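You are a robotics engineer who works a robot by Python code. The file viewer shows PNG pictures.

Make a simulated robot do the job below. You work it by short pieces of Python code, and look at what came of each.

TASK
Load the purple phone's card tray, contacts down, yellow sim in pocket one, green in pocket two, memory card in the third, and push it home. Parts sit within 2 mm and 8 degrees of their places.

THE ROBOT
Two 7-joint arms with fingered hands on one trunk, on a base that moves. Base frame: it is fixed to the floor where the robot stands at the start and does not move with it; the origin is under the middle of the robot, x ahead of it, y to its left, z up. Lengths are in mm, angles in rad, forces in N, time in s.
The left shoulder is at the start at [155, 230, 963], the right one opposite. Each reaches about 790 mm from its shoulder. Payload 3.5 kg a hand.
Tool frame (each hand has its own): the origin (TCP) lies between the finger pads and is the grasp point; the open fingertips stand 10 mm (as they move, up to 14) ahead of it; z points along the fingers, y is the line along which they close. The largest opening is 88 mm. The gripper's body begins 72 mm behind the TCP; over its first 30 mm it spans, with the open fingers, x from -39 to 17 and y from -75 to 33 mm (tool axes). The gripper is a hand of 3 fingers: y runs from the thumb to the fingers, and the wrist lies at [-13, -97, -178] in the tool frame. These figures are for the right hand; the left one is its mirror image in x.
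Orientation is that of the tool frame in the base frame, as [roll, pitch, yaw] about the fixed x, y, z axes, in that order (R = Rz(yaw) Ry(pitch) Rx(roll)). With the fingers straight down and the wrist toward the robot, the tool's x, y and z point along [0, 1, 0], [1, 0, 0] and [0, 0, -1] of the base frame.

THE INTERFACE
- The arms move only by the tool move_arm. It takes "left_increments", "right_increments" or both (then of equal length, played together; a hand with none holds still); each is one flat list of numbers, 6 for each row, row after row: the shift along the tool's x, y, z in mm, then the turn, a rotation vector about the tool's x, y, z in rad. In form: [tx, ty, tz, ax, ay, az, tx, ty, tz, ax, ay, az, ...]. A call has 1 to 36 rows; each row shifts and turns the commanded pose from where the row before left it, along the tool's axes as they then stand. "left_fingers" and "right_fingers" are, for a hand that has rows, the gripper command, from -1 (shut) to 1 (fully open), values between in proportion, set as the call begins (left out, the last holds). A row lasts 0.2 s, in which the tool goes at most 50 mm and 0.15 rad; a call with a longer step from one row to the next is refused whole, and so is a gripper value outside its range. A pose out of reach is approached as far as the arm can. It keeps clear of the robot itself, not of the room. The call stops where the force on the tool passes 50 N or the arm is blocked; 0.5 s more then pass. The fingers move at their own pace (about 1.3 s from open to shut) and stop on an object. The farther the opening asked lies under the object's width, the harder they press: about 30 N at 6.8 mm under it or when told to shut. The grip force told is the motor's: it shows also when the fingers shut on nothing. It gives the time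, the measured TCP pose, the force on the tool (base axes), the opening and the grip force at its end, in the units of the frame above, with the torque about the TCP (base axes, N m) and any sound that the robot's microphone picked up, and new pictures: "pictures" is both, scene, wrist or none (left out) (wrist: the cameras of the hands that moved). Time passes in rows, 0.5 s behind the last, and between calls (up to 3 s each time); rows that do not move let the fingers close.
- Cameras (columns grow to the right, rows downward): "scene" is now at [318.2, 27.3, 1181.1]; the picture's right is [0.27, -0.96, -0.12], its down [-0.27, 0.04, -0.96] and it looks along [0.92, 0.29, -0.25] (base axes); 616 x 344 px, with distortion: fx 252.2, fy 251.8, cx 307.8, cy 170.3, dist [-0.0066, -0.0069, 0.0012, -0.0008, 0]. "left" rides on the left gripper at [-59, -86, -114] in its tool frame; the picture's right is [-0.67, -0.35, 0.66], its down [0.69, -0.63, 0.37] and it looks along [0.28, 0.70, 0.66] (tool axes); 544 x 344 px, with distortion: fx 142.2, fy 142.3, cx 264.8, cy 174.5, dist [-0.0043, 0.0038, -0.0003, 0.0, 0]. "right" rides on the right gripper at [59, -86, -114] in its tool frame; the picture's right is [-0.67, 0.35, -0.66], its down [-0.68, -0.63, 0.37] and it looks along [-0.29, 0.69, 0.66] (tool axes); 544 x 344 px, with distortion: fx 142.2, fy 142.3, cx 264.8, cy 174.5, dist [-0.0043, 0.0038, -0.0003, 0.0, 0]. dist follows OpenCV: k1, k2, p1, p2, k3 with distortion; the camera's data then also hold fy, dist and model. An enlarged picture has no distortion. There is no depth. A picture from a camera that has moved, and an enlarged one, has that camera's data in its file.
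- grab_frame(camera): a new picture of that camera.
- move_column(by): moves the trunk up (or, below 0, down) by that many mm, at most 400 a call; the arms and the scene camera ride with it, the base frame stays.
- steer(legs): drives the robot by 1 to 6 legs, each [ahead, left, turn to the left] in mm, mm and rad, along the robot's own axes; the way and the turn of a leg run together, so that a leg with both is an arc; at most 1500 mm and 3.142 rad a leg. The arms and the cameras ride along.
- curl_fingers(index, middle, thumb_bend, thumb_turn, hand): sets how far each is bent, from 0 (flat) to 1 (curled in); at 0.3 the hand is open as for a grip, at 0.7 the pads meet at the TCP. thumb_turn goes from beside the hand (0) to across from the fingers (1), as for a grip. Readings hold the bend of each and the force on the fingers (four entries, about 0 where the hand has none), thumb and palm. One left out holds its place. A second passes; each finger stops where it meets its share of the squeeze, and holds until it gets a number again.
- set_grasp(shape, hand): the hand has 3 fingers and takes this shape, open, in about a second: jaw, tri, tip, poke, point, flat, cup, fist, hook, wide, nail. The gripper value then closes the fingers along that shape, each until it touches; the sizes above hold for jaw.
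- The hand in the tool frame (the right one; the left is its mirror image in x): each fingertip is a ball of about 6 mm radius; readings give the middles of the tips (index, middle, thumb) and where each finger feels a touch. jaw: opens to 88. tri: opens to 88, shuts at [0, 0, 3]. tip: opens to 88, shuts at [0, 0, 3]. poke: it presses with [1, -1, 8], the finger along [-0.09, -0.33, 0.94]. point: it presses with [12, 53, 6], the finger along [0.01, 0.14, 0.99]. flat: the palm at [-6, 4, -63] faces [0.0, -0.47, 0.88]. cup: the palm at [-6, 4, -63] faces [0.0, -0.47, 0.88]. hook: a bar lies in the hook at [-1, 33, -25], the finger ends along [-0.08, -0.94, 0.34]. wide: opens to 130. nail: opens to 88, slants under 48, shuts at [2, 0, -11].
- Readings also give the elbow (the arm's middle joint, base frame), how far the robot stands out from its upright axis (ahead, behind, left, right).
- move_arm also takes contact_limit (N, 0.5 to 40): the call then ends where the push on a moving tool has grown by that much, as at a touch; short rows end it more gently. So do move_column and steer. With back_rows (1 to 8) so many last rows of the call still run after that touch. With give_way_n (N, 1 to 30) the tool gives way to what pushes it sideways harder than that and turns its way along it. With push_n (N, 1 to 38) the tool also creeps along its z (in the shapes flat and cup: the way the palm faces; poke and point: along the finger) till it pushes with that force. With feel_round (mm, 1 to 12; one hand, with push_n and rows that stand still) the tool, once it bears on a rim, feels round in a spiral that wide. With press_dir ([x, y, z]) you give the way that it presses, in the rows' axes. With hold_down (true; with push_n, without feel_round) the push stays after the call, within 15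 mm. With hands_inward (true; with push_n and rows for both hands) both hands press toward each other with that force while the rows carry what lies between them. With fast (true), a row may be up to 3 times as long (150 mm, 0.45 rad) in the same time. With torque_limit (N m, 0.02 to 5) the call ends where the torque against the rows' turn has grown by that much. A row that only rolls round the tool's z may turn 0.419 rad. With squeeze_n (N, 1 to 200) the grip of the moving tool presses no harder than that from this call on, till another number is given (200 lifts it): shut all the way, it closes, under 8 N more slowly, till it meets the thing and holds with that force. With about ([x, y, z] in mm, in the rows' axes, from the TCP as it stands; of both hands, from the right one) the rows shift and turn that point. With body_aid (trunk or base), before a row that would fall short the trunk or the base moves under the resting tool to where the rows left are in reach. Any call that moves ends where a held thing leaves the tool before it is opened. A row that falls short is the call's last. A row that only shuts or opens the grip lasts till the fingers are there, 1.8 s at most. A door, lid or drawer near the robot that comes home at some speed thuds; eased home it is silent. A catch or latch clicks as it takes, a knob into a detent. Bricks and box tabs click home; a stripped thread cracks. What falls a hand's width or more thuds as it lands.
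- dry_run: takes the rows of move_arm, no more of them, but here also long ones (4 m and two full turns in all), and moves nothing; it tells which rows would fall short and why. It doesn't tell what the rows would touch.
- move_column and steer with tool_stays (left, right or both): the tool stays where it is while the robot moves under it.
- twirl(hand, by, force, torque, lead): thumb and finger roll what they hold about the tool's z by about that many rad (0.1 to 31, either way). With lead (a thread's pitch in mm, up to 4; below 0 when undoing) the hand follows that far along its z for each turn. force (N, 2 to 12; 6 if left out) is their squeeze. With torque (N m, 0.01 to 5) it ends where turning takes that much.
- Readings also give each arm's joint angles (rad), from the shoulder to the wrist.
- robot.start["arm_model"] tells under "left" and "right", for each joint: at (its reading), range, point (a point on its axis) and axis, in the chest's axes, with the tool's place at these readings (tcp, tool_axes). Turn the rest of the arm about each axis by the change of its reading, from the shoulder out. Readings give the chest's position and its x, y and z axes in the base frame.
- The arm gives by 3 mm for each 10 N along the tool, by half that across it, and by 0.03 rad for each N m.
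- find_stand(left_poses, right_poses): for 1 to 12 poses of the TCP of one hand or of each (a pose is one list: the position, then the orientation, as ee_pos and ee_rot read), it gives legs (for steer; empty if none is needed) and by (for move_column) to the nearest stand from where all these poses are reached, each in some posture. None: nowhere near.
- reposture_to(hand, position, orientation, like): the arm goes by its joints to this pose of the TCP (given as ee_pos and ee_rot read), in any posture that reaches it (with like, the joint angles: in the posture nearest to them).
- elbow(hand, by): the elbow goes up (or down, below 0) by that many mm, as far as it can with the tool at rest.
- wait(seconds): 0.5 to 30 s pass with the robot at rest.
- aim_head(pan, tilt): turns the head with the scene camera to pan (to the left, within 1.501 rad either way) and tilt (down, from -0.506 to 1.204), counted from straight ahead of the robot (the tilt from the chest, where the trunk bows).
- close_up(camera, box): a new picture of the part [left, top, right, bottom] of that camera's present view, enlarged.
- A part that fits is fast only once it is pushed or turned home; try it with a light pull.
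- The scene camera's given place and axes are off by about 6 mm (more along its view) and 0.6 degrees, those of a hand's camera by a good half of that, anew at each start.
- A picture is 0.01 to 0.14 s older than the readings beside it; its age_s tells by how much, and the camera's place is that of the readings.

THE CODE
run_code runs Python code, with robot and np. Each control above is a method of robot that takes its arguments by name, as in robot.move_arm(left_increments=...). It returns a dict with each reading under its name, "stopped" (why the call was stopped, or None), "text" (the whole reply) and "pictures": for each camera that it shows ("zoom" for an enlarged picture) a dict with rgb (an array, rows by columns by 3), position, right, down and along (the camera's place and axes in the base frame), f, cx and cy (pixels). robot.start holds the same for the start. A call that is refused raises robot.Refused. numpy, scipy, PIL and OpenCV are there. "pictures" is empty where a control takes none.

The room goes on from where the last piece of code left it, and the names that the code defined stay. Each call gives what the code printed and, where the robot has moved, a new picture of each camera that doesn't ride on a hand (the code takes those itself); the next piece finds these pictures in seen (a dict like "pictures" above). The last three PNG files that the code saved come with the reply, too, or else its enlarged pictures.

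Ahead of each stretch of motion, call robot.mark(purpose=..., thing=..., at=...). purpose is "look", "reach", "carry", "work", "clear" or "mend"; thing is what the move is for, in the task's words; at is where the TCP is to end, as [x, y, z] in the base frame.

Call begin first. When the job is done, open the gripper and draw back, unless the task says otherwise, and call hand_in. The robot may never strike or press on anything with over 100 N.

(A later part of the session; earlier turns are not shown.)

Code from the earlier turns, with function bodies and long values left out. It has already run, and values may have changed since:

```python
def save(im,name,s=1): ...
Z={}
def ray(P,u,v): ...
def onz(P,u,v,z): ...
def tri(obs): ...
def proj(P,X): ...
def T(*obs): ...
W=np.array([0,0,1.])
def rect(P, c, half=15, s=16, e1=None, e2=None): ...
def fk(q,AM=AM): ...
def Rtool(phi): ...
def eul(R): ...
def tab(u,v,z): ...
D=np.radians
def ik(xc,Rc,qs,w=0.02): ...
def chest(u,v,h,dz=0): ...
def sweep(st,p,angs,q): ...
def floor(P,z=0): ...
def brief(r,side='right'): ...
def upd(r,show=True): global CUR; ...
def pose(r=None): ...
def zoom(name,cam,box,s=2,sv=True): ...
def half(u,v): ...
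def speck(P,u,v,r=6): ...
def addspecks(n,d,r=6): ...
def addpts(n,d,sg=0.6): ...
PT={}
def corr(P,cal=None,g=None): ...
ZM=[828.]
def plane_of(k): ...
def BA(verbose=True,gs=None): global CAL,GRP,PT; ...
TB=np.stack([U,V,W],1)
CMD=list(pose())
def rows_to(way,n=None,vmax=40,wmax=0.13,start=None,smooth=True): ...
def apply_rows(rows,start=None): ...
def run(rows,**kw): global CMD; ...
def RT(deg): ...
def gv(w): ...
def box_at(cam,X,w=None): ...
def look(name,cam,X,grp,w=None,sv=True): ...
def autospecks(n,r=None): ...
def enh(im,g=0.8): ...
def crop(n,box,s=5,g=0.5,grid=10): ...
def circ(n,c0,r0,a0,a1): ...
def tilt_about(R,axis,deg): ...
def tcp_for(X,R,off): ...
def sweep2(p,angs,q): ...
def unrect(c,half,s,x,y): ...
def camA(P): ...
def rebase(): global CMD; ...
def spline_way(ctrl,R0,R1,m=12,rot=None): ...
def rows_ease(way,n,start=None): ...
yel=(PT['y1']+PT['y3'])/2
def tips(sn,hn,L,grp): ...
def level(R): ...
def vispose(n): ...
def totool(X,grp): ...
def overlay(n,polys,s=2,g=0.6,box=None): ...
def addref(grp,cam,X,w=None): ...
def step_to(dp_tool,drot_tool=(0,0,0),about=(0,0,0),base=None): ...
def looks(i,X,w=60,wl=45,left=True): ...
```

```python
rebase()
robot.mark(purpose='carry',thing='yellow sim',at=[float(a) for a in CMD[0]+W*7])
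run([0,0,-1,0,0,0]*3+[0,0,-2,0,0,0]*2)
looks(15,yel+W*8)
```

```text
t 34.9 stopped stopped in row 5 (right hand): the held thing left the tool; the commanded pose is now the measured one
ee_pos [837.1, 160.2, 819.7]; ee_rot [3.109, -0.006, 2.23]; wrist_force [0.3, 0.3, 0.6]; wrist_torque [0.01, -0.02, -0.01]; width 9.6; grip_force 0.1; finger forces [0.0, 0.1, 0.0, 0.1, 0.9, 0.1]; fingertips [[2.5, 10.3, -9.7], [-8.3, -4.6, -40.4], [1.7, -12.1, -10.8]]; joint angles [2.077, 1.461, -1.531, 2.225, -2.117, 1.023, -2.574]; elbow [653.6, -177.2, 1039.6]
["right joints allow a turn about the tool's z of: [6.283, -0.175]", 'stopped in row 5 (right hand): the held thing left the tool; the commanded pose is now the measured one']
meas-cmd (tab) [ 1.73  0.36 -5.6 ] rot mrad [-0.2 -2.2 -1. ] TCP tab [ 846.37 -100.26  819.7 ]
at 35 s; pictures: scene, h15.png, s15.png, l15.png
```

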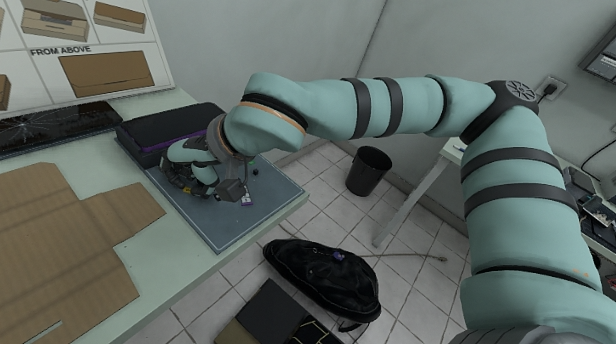

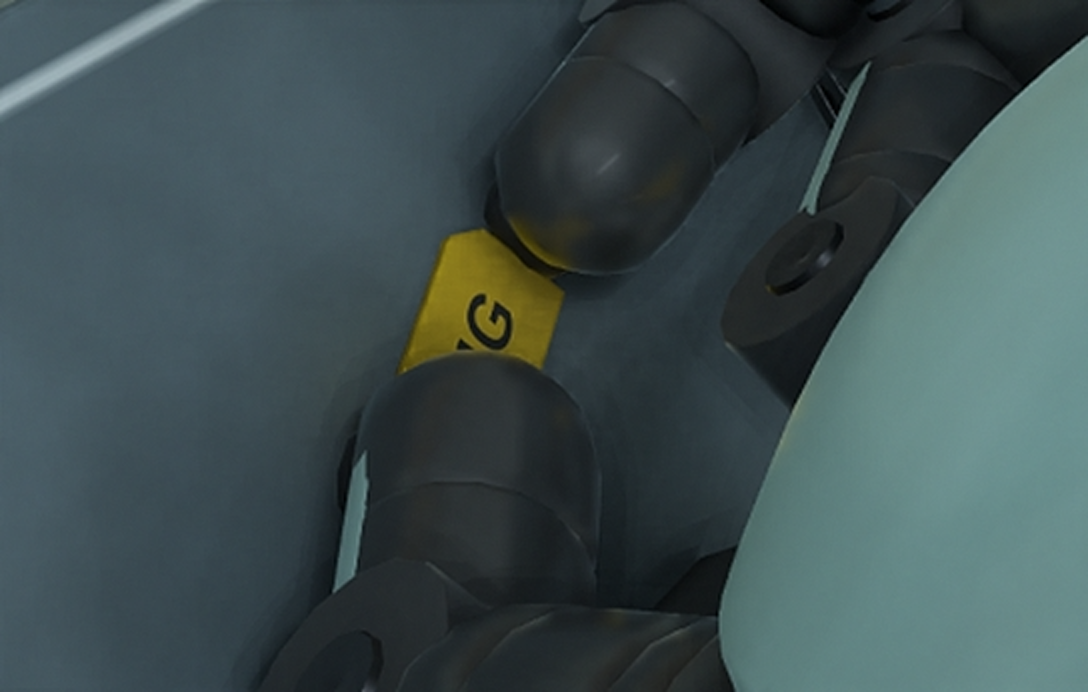

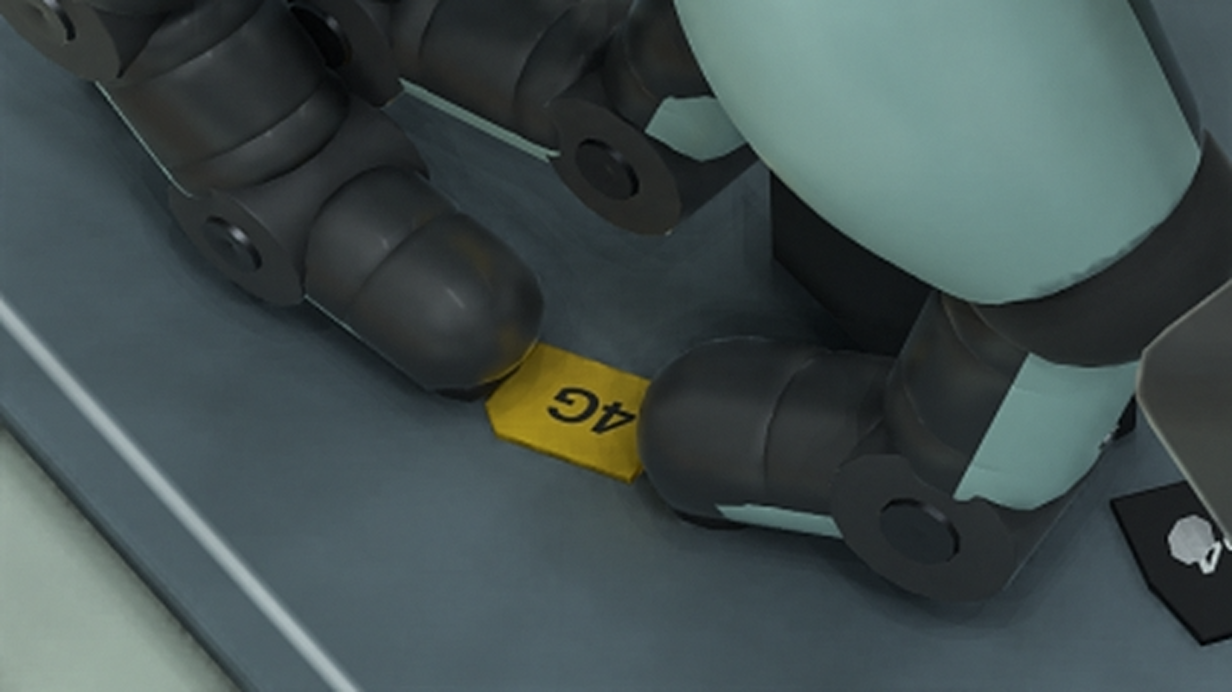

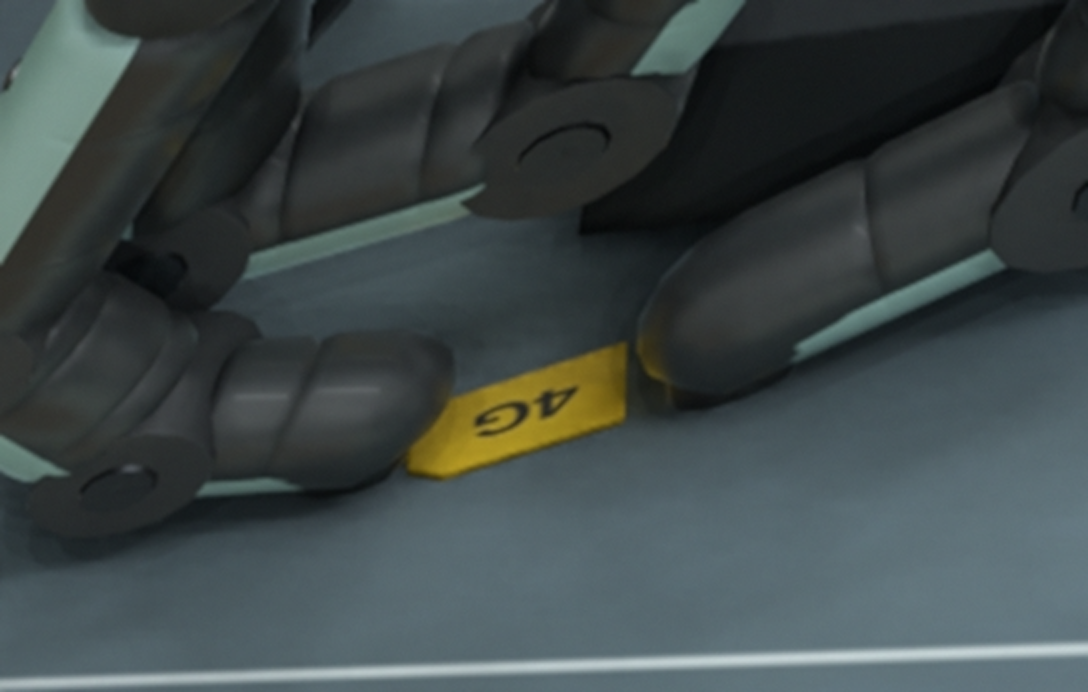

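```python
rebase()
robot.mark(purpose='mend',thing='yellow sim',at=[float(a) for a in CMD[0]-W])
run([0,0.8,0,0,0,0]+[0.]*6*3,push_n=2.5)
rebase()
run([0.]*6*3,right_fingers=gv(5.3),squeeze_n=3)
looks(16,yel+W*5)
```

```text
t 35.8 stopped None
ee_pos [837.4, 160.6, 819.3]; ee_rot [3.109, -0.006, 2.23]; wrist_force [-0.6, 0.5, 3.0]; wrist_torque [-0.02, 0.04, -0.03]; width 10.4; grip_force 0.0; finger forces [0.0, 0.1, 0.0, 0.0, 3.5, 0.0]; fingertips [[2.5, 10.3, -9.7], [-8.3, -4.6, -40.4], [1.7, -12.1, -10.8]]; joint angles [2.075, 1.456, -1.531, 2.218, -2.117, 1.021, -2.576]; elbow [651.4, -176.2, 1042.8]
["right joints allow a turn about the tool's z of: [6.283, -0.175]"]
meas-cmd (tab) [-0.34  0.01 -0.43] rot mrad [0. 0. 0.] TCP tab [846.78 -99.97 819.3 ]
t 37.2 stopped None
ee_pos [836.9, 160.5, 818.8]; ee_rot [3.109, -0.006, 2.23]; wrist_force [-0.9, 1.6, 1.8]; wrist_torque [-0.03, -0.01, -0.01]; width 6.5; grip_force 3.3; finger forces [0.4, 0.0, 0.1, 0.0, 0.9, 0.1]; fingertips [[3.0, 7.8, -11.2], [-7.4, -2.8, -45.1], [2.5, -8.8, -12.6]]; joint angles [2.075, 1.457, -1.531, 2.224, -2.121, 1.023, -2.573]; elbow [651.9, -175.7, 1038.5]
["right joints allow a turn about the tool's z of: [6.283, -0.175]"]
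meas-cmd (tab) [-0.51  0.06 -0.5 ] rot mrad [0. 0. 0.] TCP tab [846.27 -99.92 818.8 ]
at 37 s; pictures: scene, h16.png, s16.png, l16.png
```

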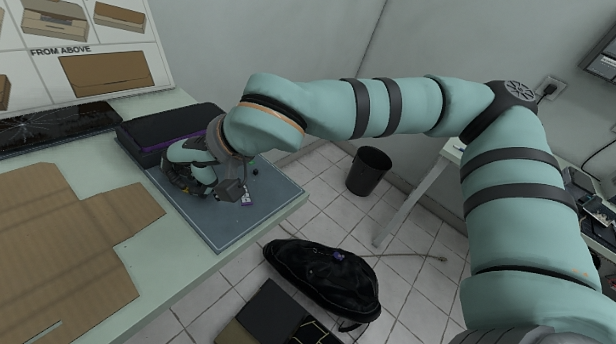

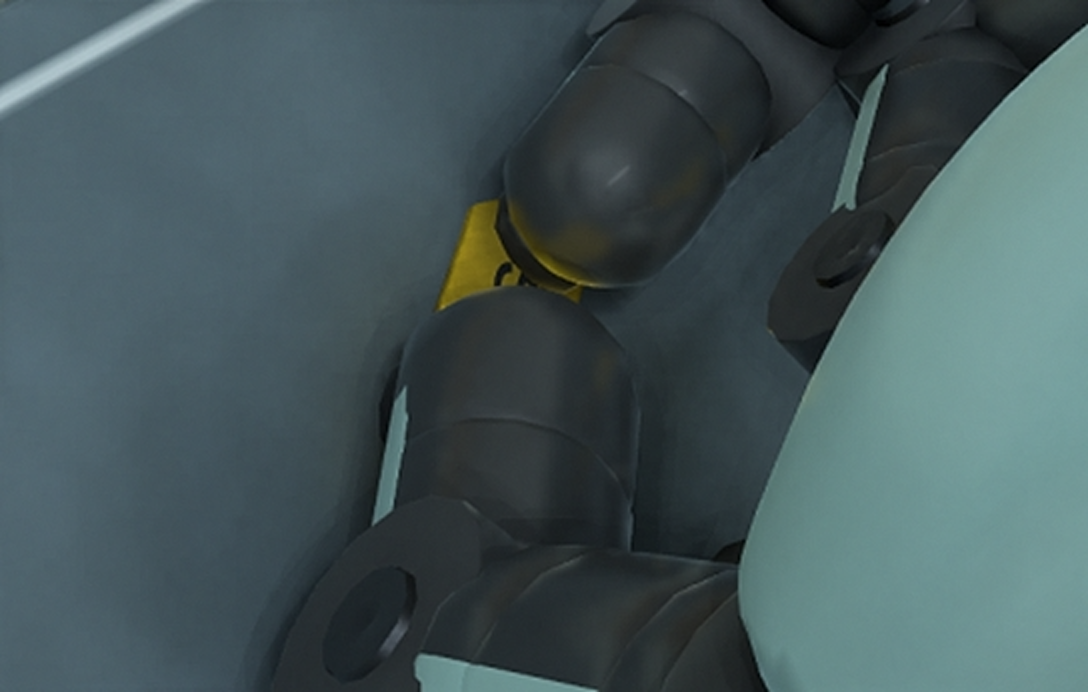

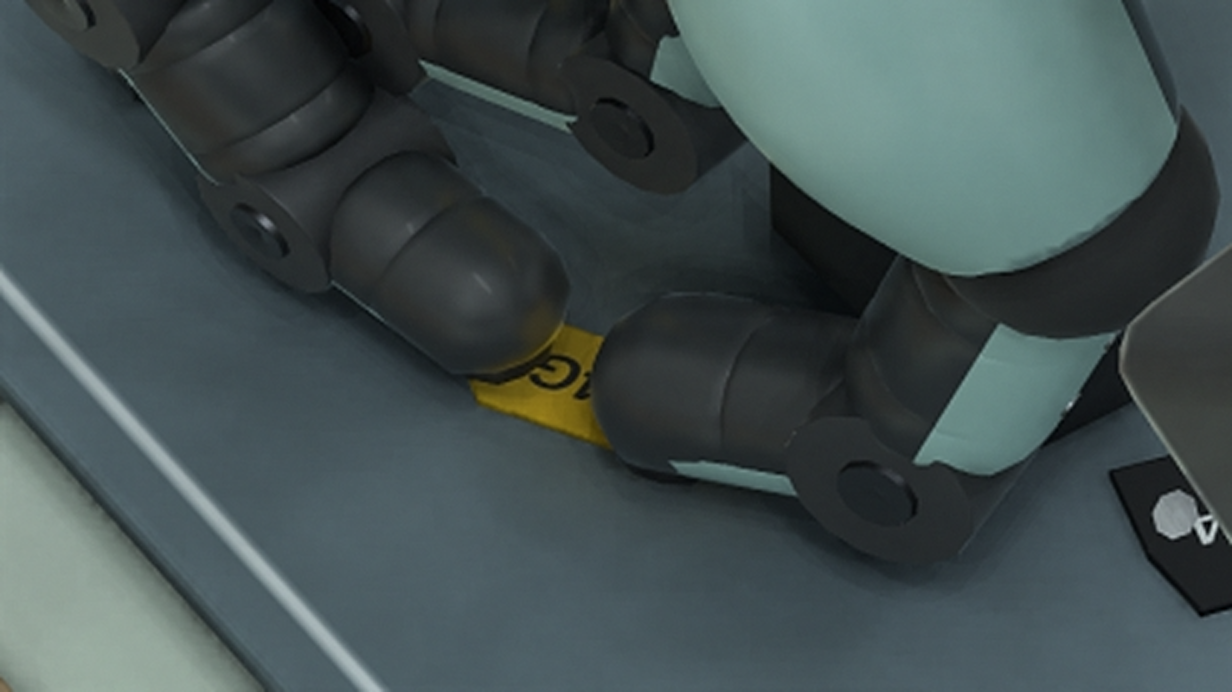

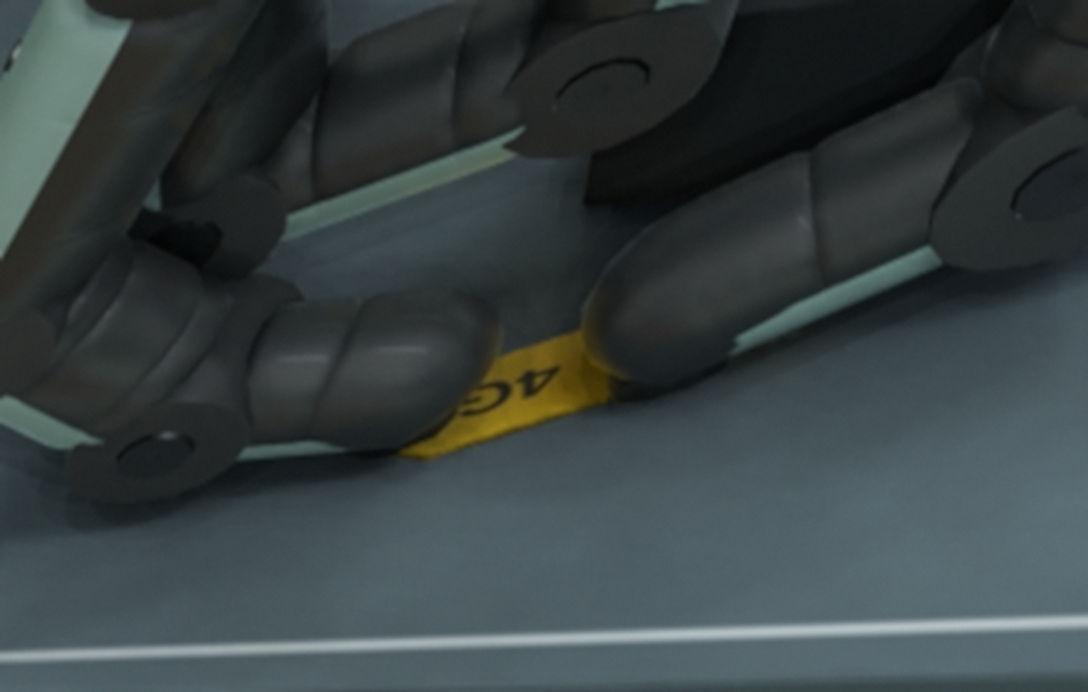

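```python
rebase()
e=step_to([0,1.0,-3.0],(D(4.2),0,0),(2.0,0,-4))
run(rows_to([e],n=4),right_fingers=gv(11.5),squeeze_n=1.5)
looks(17,yel+W*5)
addref('R17','right',tab(800,-150,823));addref('R17','right',tab(770,-130,823));addref('S17','scene',tab(800,-180,823));addref('L17','left',tab(780,-130,823));
save(Z['h17']['rgb'],'a1.png',2);save(Z['s17']['rgb'],'a2.png',2);save(Z['l17']['rgb'],'a3.png',2)
```

```text
t 38.4 stopped None
ee_pos [838.5, 158.9, 822.3]; ee_rot [-3.104, -0.006, 2.232]; wrist_force [0.2, 1.2, -0.5]; wrist_torque [0.0, -0.01, -0.01]; width 11.8; grip_force 0.1; finger forces [0.0, 0.0, 0.0, 0.0, 0.5, 0.0]; fingertips [[2.0, 12.2, -9.7], [-7.4, -2.7, -40.2], [1.4, -12.3, -11.1]]; joint angles [2.11, 1.422, -1.538, 2.171, -2.037, 1.091, -2.658]; elbow [660.0, -167.3, 1043.3]
["right joints allow a turn about the tool's z of: [6.283, -0.175]"]
meas-cmd (tab) [ 0.46 -2.2   0.47] rot mrad [ 1.1 -2.9  2. ] TCP tab [ 847.32 -101.92  822.3 ]
ref79 [('spC', np.float64(10.0), np.float64(-4.6))]
ref80 [('spF', np.float64(12.5), np.float64(-6.4))]
ref81 [('spC', np.float64(0.0), np.float64(0.1)), ('spE', np.float64(0.1), np.float64(0.2)), ('spG', np.float64(0.1), np.float64(0.2))]
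ref82 [('spC', np.float64(0.3), np.float64(-0.6)), ('spF', np.float64(0.5), np.float64(-0.8))]
at 38 s; pictures: scene, a1.png, a2.png, a3.png
```

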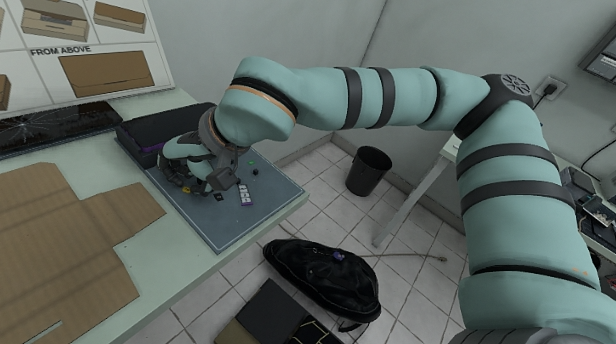

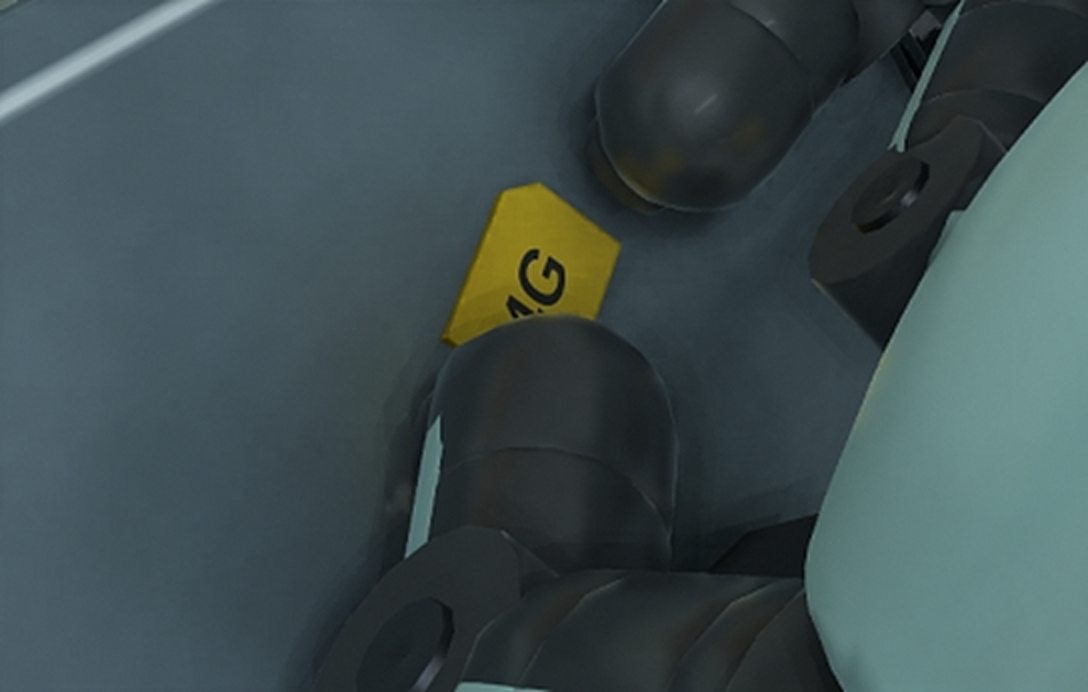

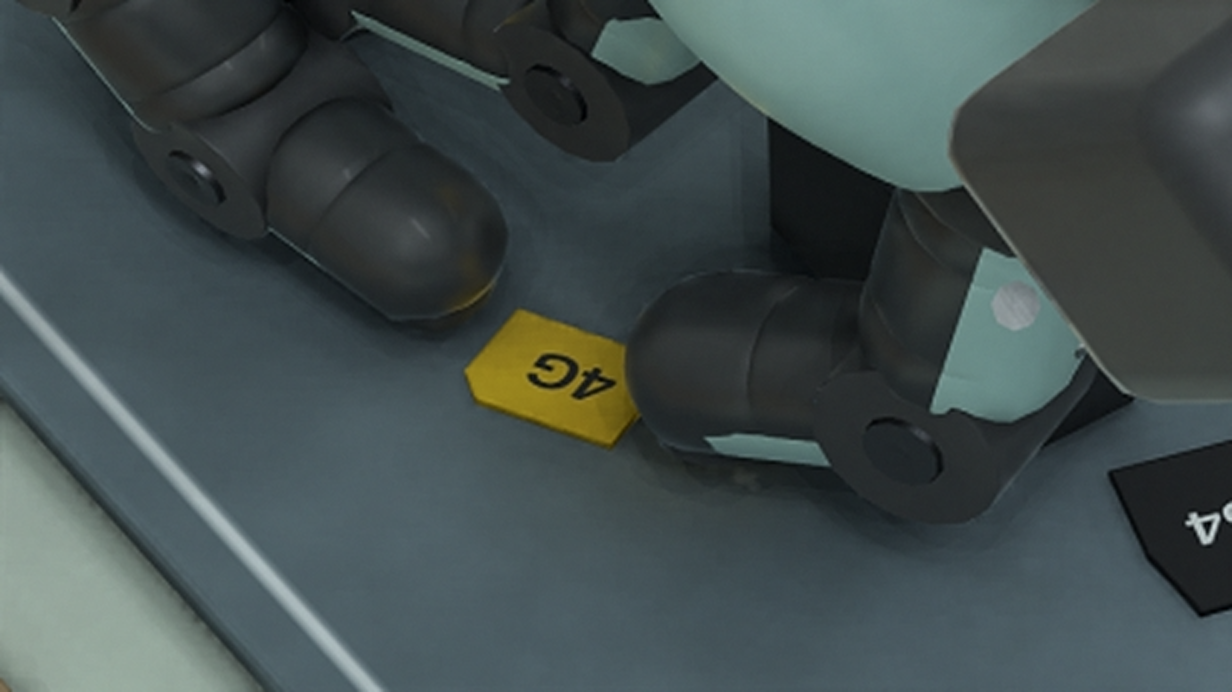

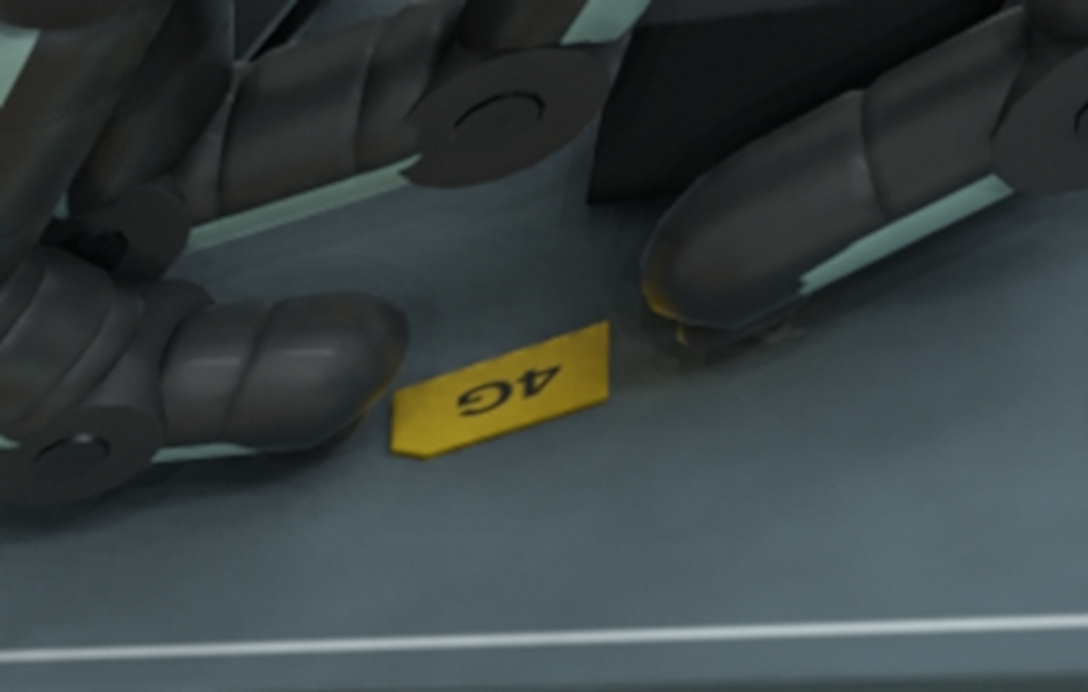

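```python
addpts('s17',dict(m4=(1201,613),m1=(1108,470),yb1=(519,309),yb3=(613,444),ybc=(476,399),ybd=(466,370)))
addpts('h17',dict(yb1=(622,244),yb3=(446,336),ybc=(503,191),ybd=(540,182)))
addpts('l17',dict(yb1=(394,392),yb3=(608,398),ybc=(428,455),ybd=(390,448),yb2=(610,320)),1.0)
BA(False);print(ZM)
for k in ['yb1','yb3','ybc','ybd','bNL','bFL']: print(k,totool(PT[k],'R17').round(2),(PT[k]@TB).round(2))
yel2=(PT['yb1']+PT['yb3'])/2;print('c',totool(yel2,'R17').round(2));d=(PT['ybc']-PT['yb3'])@TB;print(np.degrees(np.arctan2(d[1],d[0])))
for k,o in dict(idxJ=[('s17',196,178),('l17',72,457)],thbJ=[('s17',903,451),('h17',404,655)],midJ=[('s17',557,94),('l17',500,118),('h17',892,194)]).items():
    x,e=tri([(corr(Z[n]),*half(u,v)) for n,u,v in o]);print(k,totool(x,'R17').round(2),e,(x@TB).round(2))
print(totool(PT['bNL'],'R10'),totool(PT['bNL'],'R5'))
look('hx','right',PT['bNL'],'R17',w=100);look('sx','scene',PT['bNL'],'S17',w=60);
```

```text
[np.float64(822.0564576971243)]
yb1 [-1.15  7.02 -2.46] [854.01 -99.45 822.73]
yb3 [ 5.97 -6.29 -1.85] [839.05 -97.36 822.7 ]
ybc [ 7.37  3.82 -2.29] [848.06 -92.56 822.74]
ybd [ 5.5   6.22 -2.33] [850.96 -93.48 822.67]
bNL [ -7.58 -30.43 -17.3 ] [ 821.72 -118.27  839.08]
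bFL [-18.1   -2.29 -17.77] [ 851.76 -118.42  838.32]
c [ 2.41  0.37 -2.15]
28.05404944449246
idxJ [  7.49  25.69 -13.29] [0.04, 0.04] [868.98 -84.8  832.82]
thbJ [  7.83 -32.38 -17.89] [0.06, 0.06] [ 814.6  -104.47  839.82]
midJ [ -1.86   2.16 -26.49] [0.06, 0.14, 0.08] [ 850.68 -101.57  846.93]
[ -7.91612602 -26.99271735 -23.18324107] [ -8.05762918 -26.54252597 -16.73900771]
at 38 s; pictures: hx.png, sx.png
```

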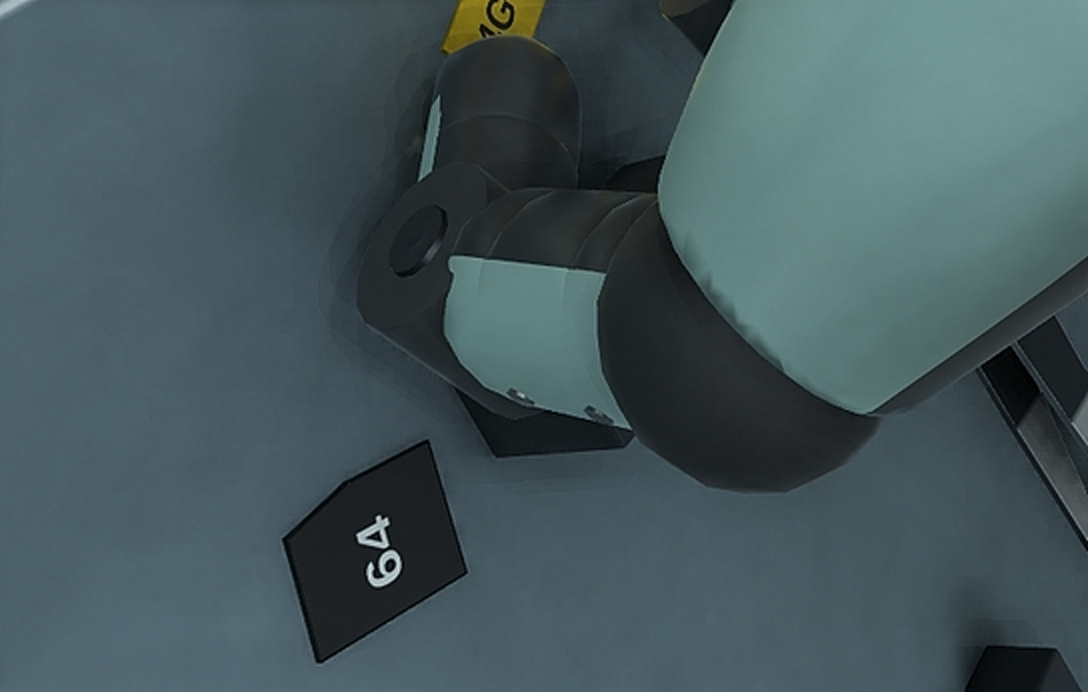

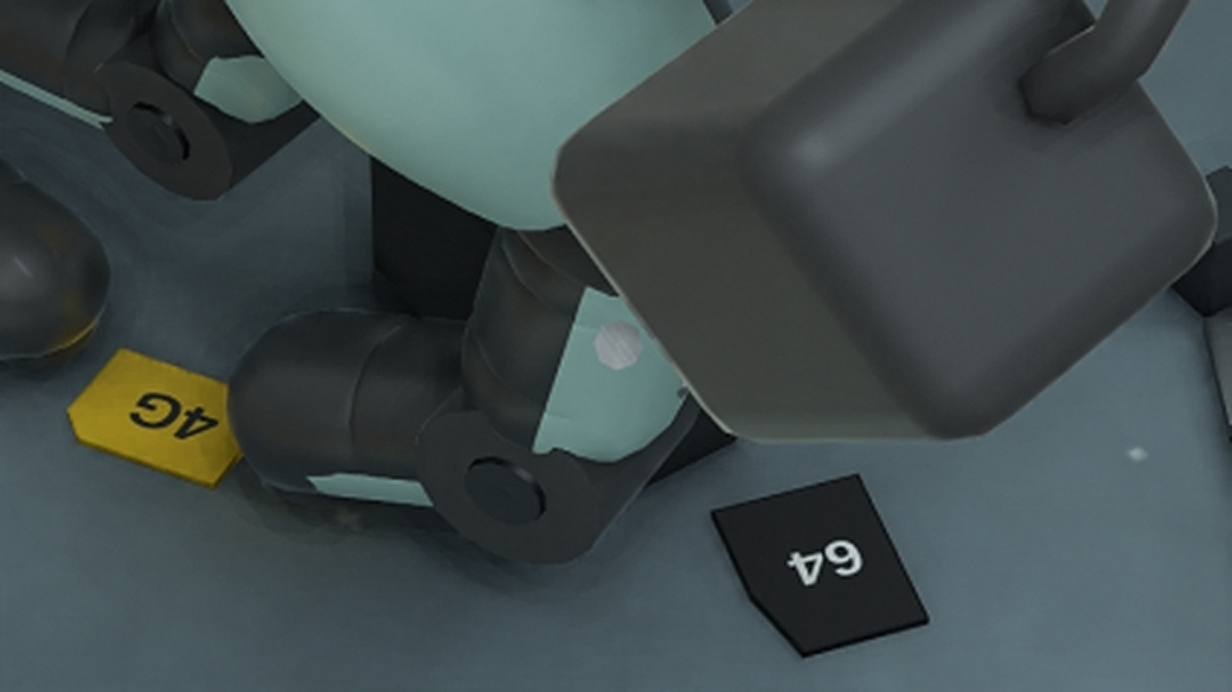

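```python
rebase()
e=step_to([0.7,0.3,-1.0],(-D(3.0),0,D(3.0)),(2.0,0,-4))
run(rows_to([e],n=4),right_fingers=gv(5.5),squeeze_n=1.5)
looks(18,yel+W*5)
addref('R18','right',tab(800,-150,823));addref('R18','right',tab(770,-130,823));addref('S18','scene',tab(800,-180,823));addref('L18','left',tab(780,-130,823));
save(Z['h18']['rgb'],'a1.png',2);save(Z['s18']['rgb'],'a2.png',2);save(Z['l18']['rgb'],'a3.png',2)
```

```text
t 39.7 stopped None
ee_pos [838.0, 160.6, 822.9]; ee_rot [3.133, -0.005, 2.181]; wrist_force [-0.3, -0.3, 0.7]; wrist_torque [-0.04, 0.04, 0.01]; width 8.8; grip_force 0.0; finger forces [0.0, 0.0, 0.0, 0.0, 0.0, 0.1]; fingertips [[2.0, 9.8, -10.1], [-6.6, -4.1, -40.2], [2.8, -11.3, -11.4]]; joint angles [2.098, 1.438, -1.531, 2.215, -2.133, 1.086, -2.541]; elbow [656.7, -169.8, 1042.4]
["right joints allow a turn about the tool's z of: [6.283, -0.175]"]
meas-cmd (tab) [-0.14  0.97 -0.39] rot mrad [-2.1  5.5  1.4] TCP tab [ 847.35 -100.15  822.9 ]
ref88 [('spC', np.float64(11.6), np.float64(-11.0))]
ref89 [('spF', np.float64(20.0), np.float64(-17.6))]
ref90 [('spE', np.float64(-0.1), np.float64(-0.0)), ('spG', np.float64(-0.1), np.float64(0.0))]
ref91 [('spC', np.float64(-0.4), np.float64(-0.0)), ('spF', np.float64(-0.1), np.float64(-0.2))]
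at 40 s; pictures: scene, a1.png, a2.png, a3.png
```

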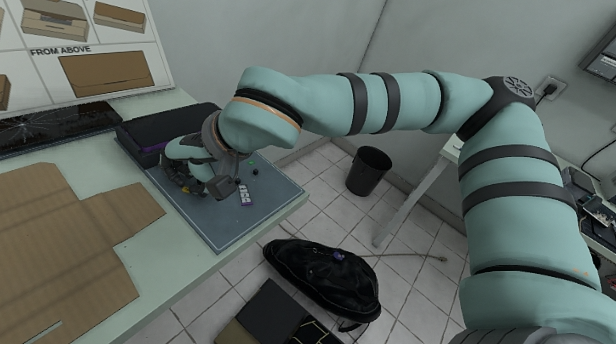

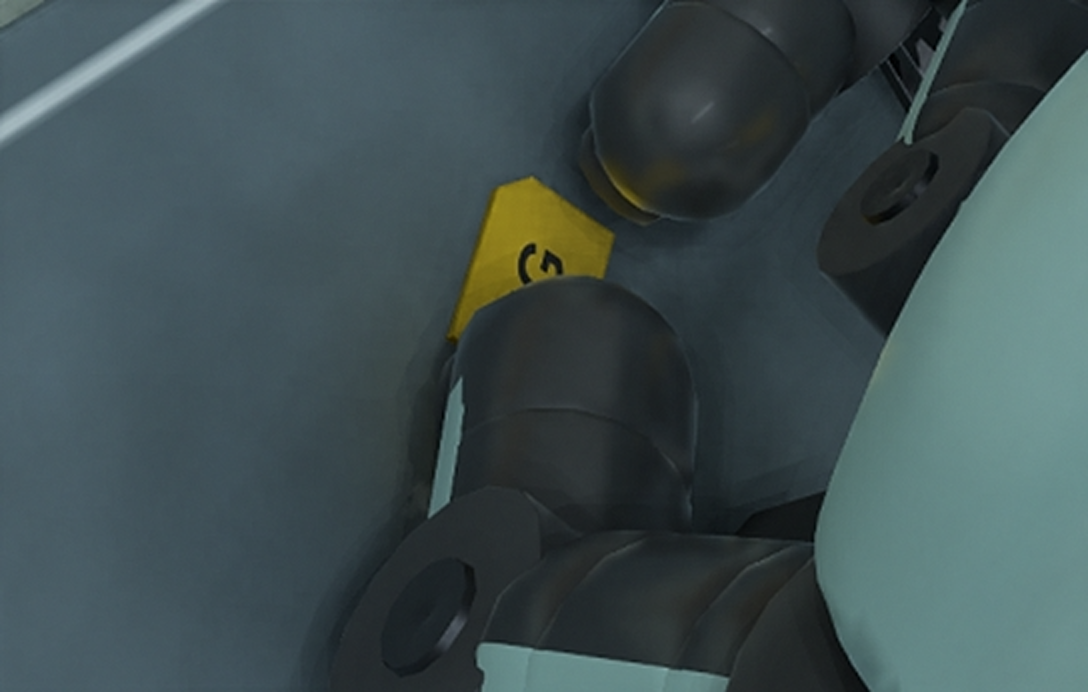

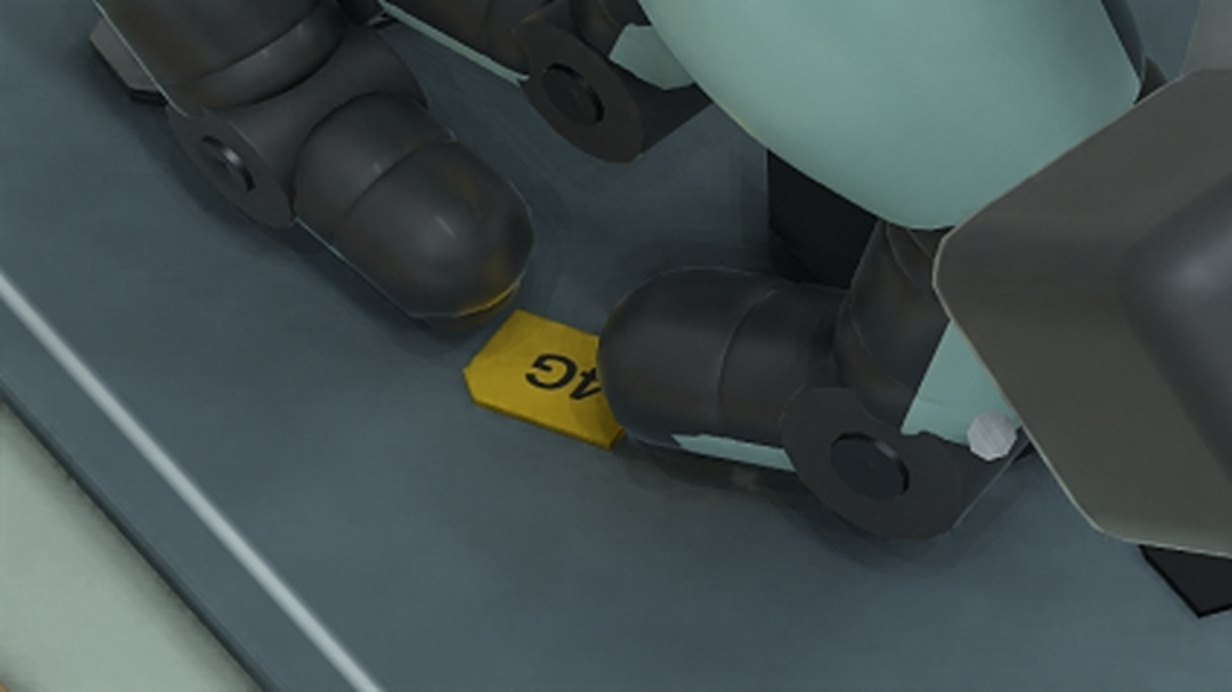

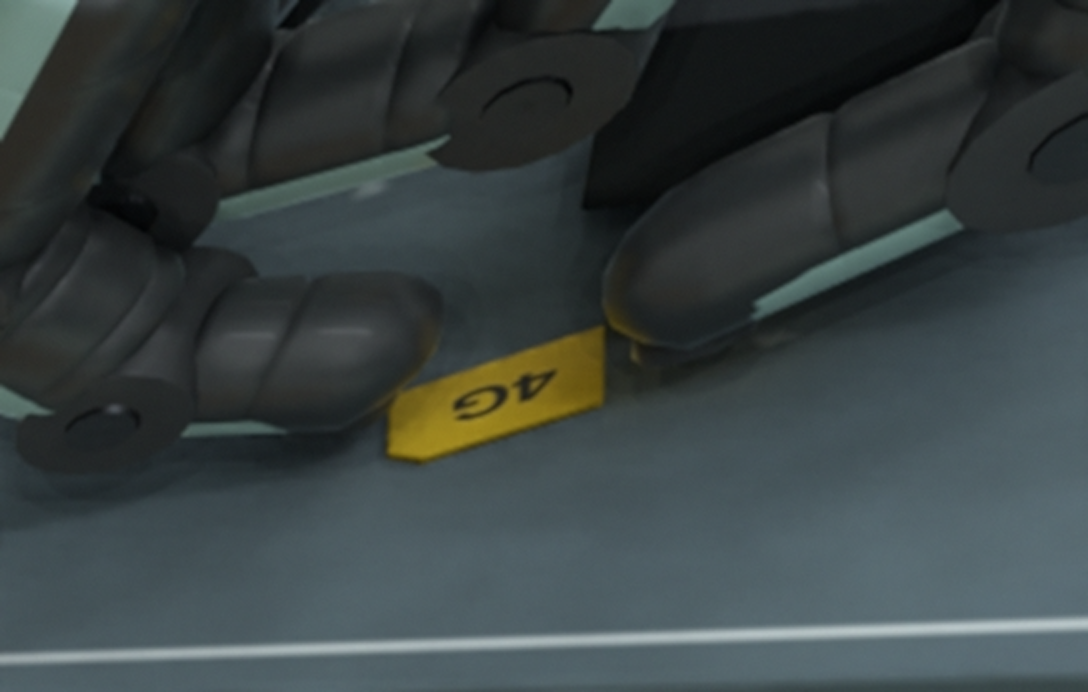

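```python
r=upd(robot.wait(seconds=0.5))
looks(19,yel+W*5,left=False)
addref('R19','right',tab(800,-150,823));addref('R19','right',tab(770,-130,823));
save(Z['h19']['rgb'],'a1.png',2);save(Z['s19']['rgb'],'a2.png',2)
```

```text
t 40.2 stopped None
ee_pos [837.9, 160.6, 822.9]; ee_rot [3.133, -0.005, 2.181]; wrist_force [-0.6, 0.8, 0.8]; wrist_torque [0.05, 0.0, -0.01]; width 8.7; grip_force 1.3; finger forces [0.0, 0.0, 0.1, 0.1, 0.0, 0.0]; fingertips [[2.0, 9.8, -10.1], [-7.0, -3.2, -40.5], [2.3, -11.2, -11.5]]; joint angles [2.1, 1.436, -1.532, 2.215, -2.133, 1.087, -2.541]; elbow [656.7, -169.8, 1042.4]
ref94 [('spC', np.float64(10.9), np.float64(-10.8))]
ref95 [('spF', np.float64(18.8), np.float64(-16.9))]
at 40 s; pictures: scene, s19.png, a1.png, a2.png
```

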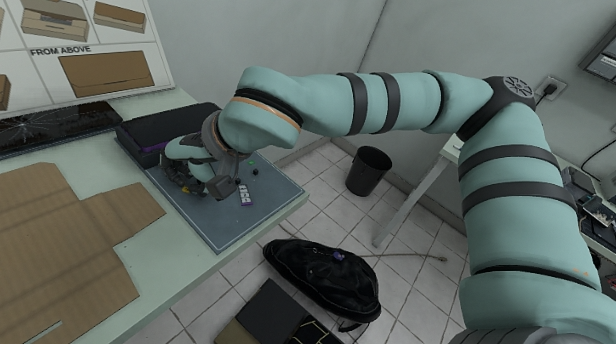

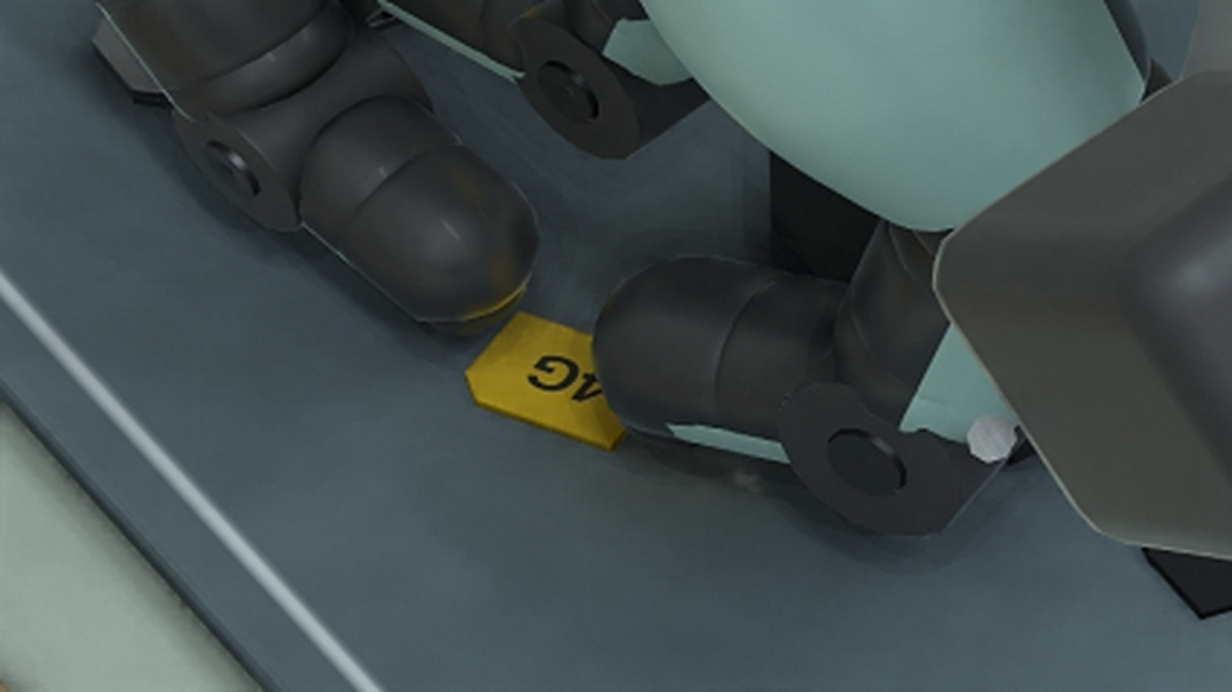

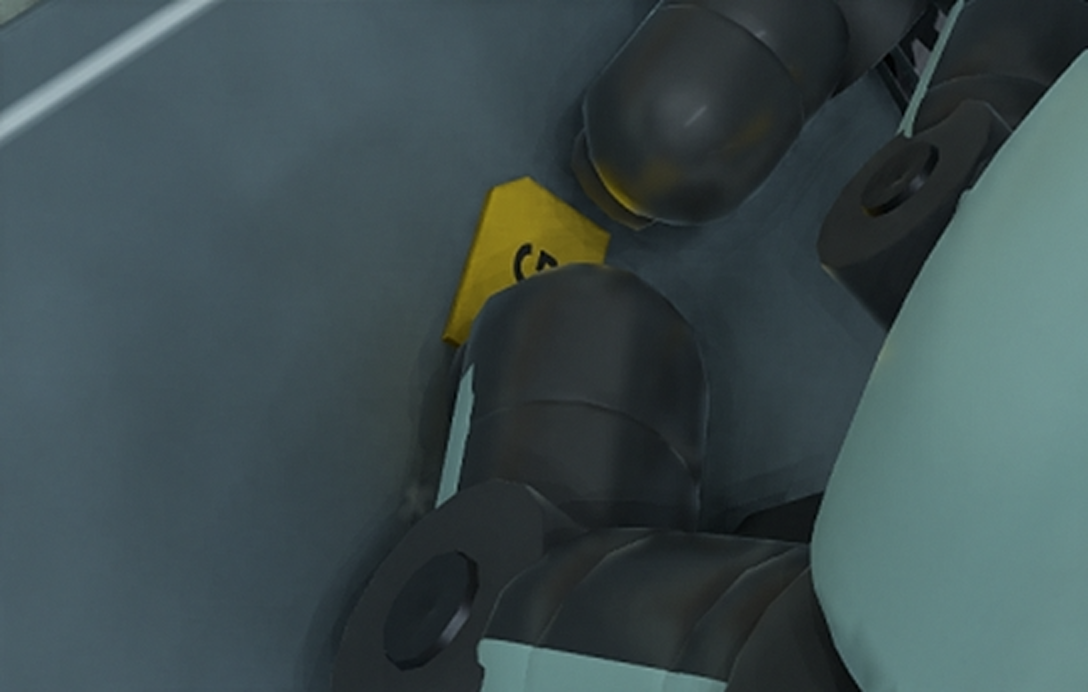

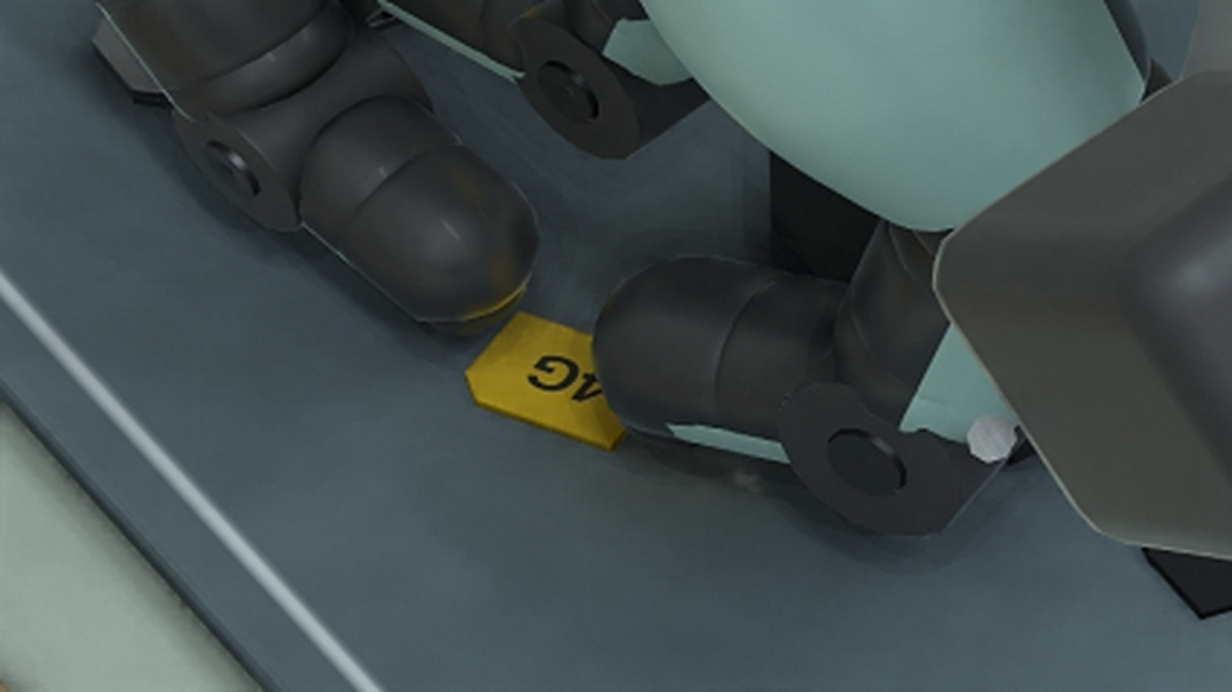

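```python
addpts('h18',dict(yb1=(615,235),yb3=(451,338),ybc=(497,187),ybd=(533,177)))
BA(False)
c=totool(yel2,'R18');print('card in tool',c.round(2),'block',totool(PT['bNL'],'R18').round(1))
rebase()
run([0.5*(c[0]-2.1),0.5*(c[1]+0.2),0,0,0,0]*2,right_fingers=gv(12.5),squeeze_n=4)
rebase()
run([0.]*6*6,push_n=3)
looks(20,yel+W*5)
```

```text
card in tool [ 2.25  0.03 -1.53] block [ -9.2 -29.3 -18.1]
t 40.9 stopped None
ee_pos [837.9, 160.6, 822.9]; ee_rot [3.133, -0.005, 2.181]; wrist_force [-0.1, -1.1, 0.0]; wrist_torque [-0.01, 0.03, 0.0]; width 10.9; grip_force 0.0; finger forces [0.0, 0.0, 0.0, 0.1, 0.0, 0.1]; fingertips [[3.8, 11.8, -9.5], [-7.1, -3.3, -40.3], [1.7, -12.3, -12.4]]; joint angles [2.098, 1.436, -1.532, 2.215, -2.133, 1.087, -2.541]; elbow [656.7, -169.8, 1042.4]
["right joints allow a turn about the tool's z of: [6.283, -0.175]"]
meas-cmd (tab) [-0.17 -0.21 -0.  ] rot mrad [0. 0. 0.] TCP tab [ 847.26 -100.12  822.9 ]
t 42.3 stopped None
ee_pos [837.6, 161.1, 818.0]; ee_rot [3.133, -0.005, 2.181]; wrist_force [0.6, 0.6, 3.2]; wrist_torque [0.0, 0.01, 0.0]; width 13.3; grip_force 0.0; finger forces [1.6, 0.0, 0.0, 0.0, 1.7, 0.0]; fingertips [[2.2, 12.1, -11.5], [-7.1, -3.3, -40.3], [1.7, -12.3, -12.4]]; joint angles [2.087, 1.433, -1.534, 2.217, -2.149, 1.08, -2.529]; elbow [659.9, -172.6, 1042.3]
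["right joints allow a turn about the tool's z of: [6.283, -0.175]"]
meas-cmd (tab) [-0.13  0.57 -4.9 ] rot mrad [0. 0. 0.] TCP tab [847.12 -99.56 818.  ]
at 42 s; pictures: scene, h20.png, s20.png, l20.png
```

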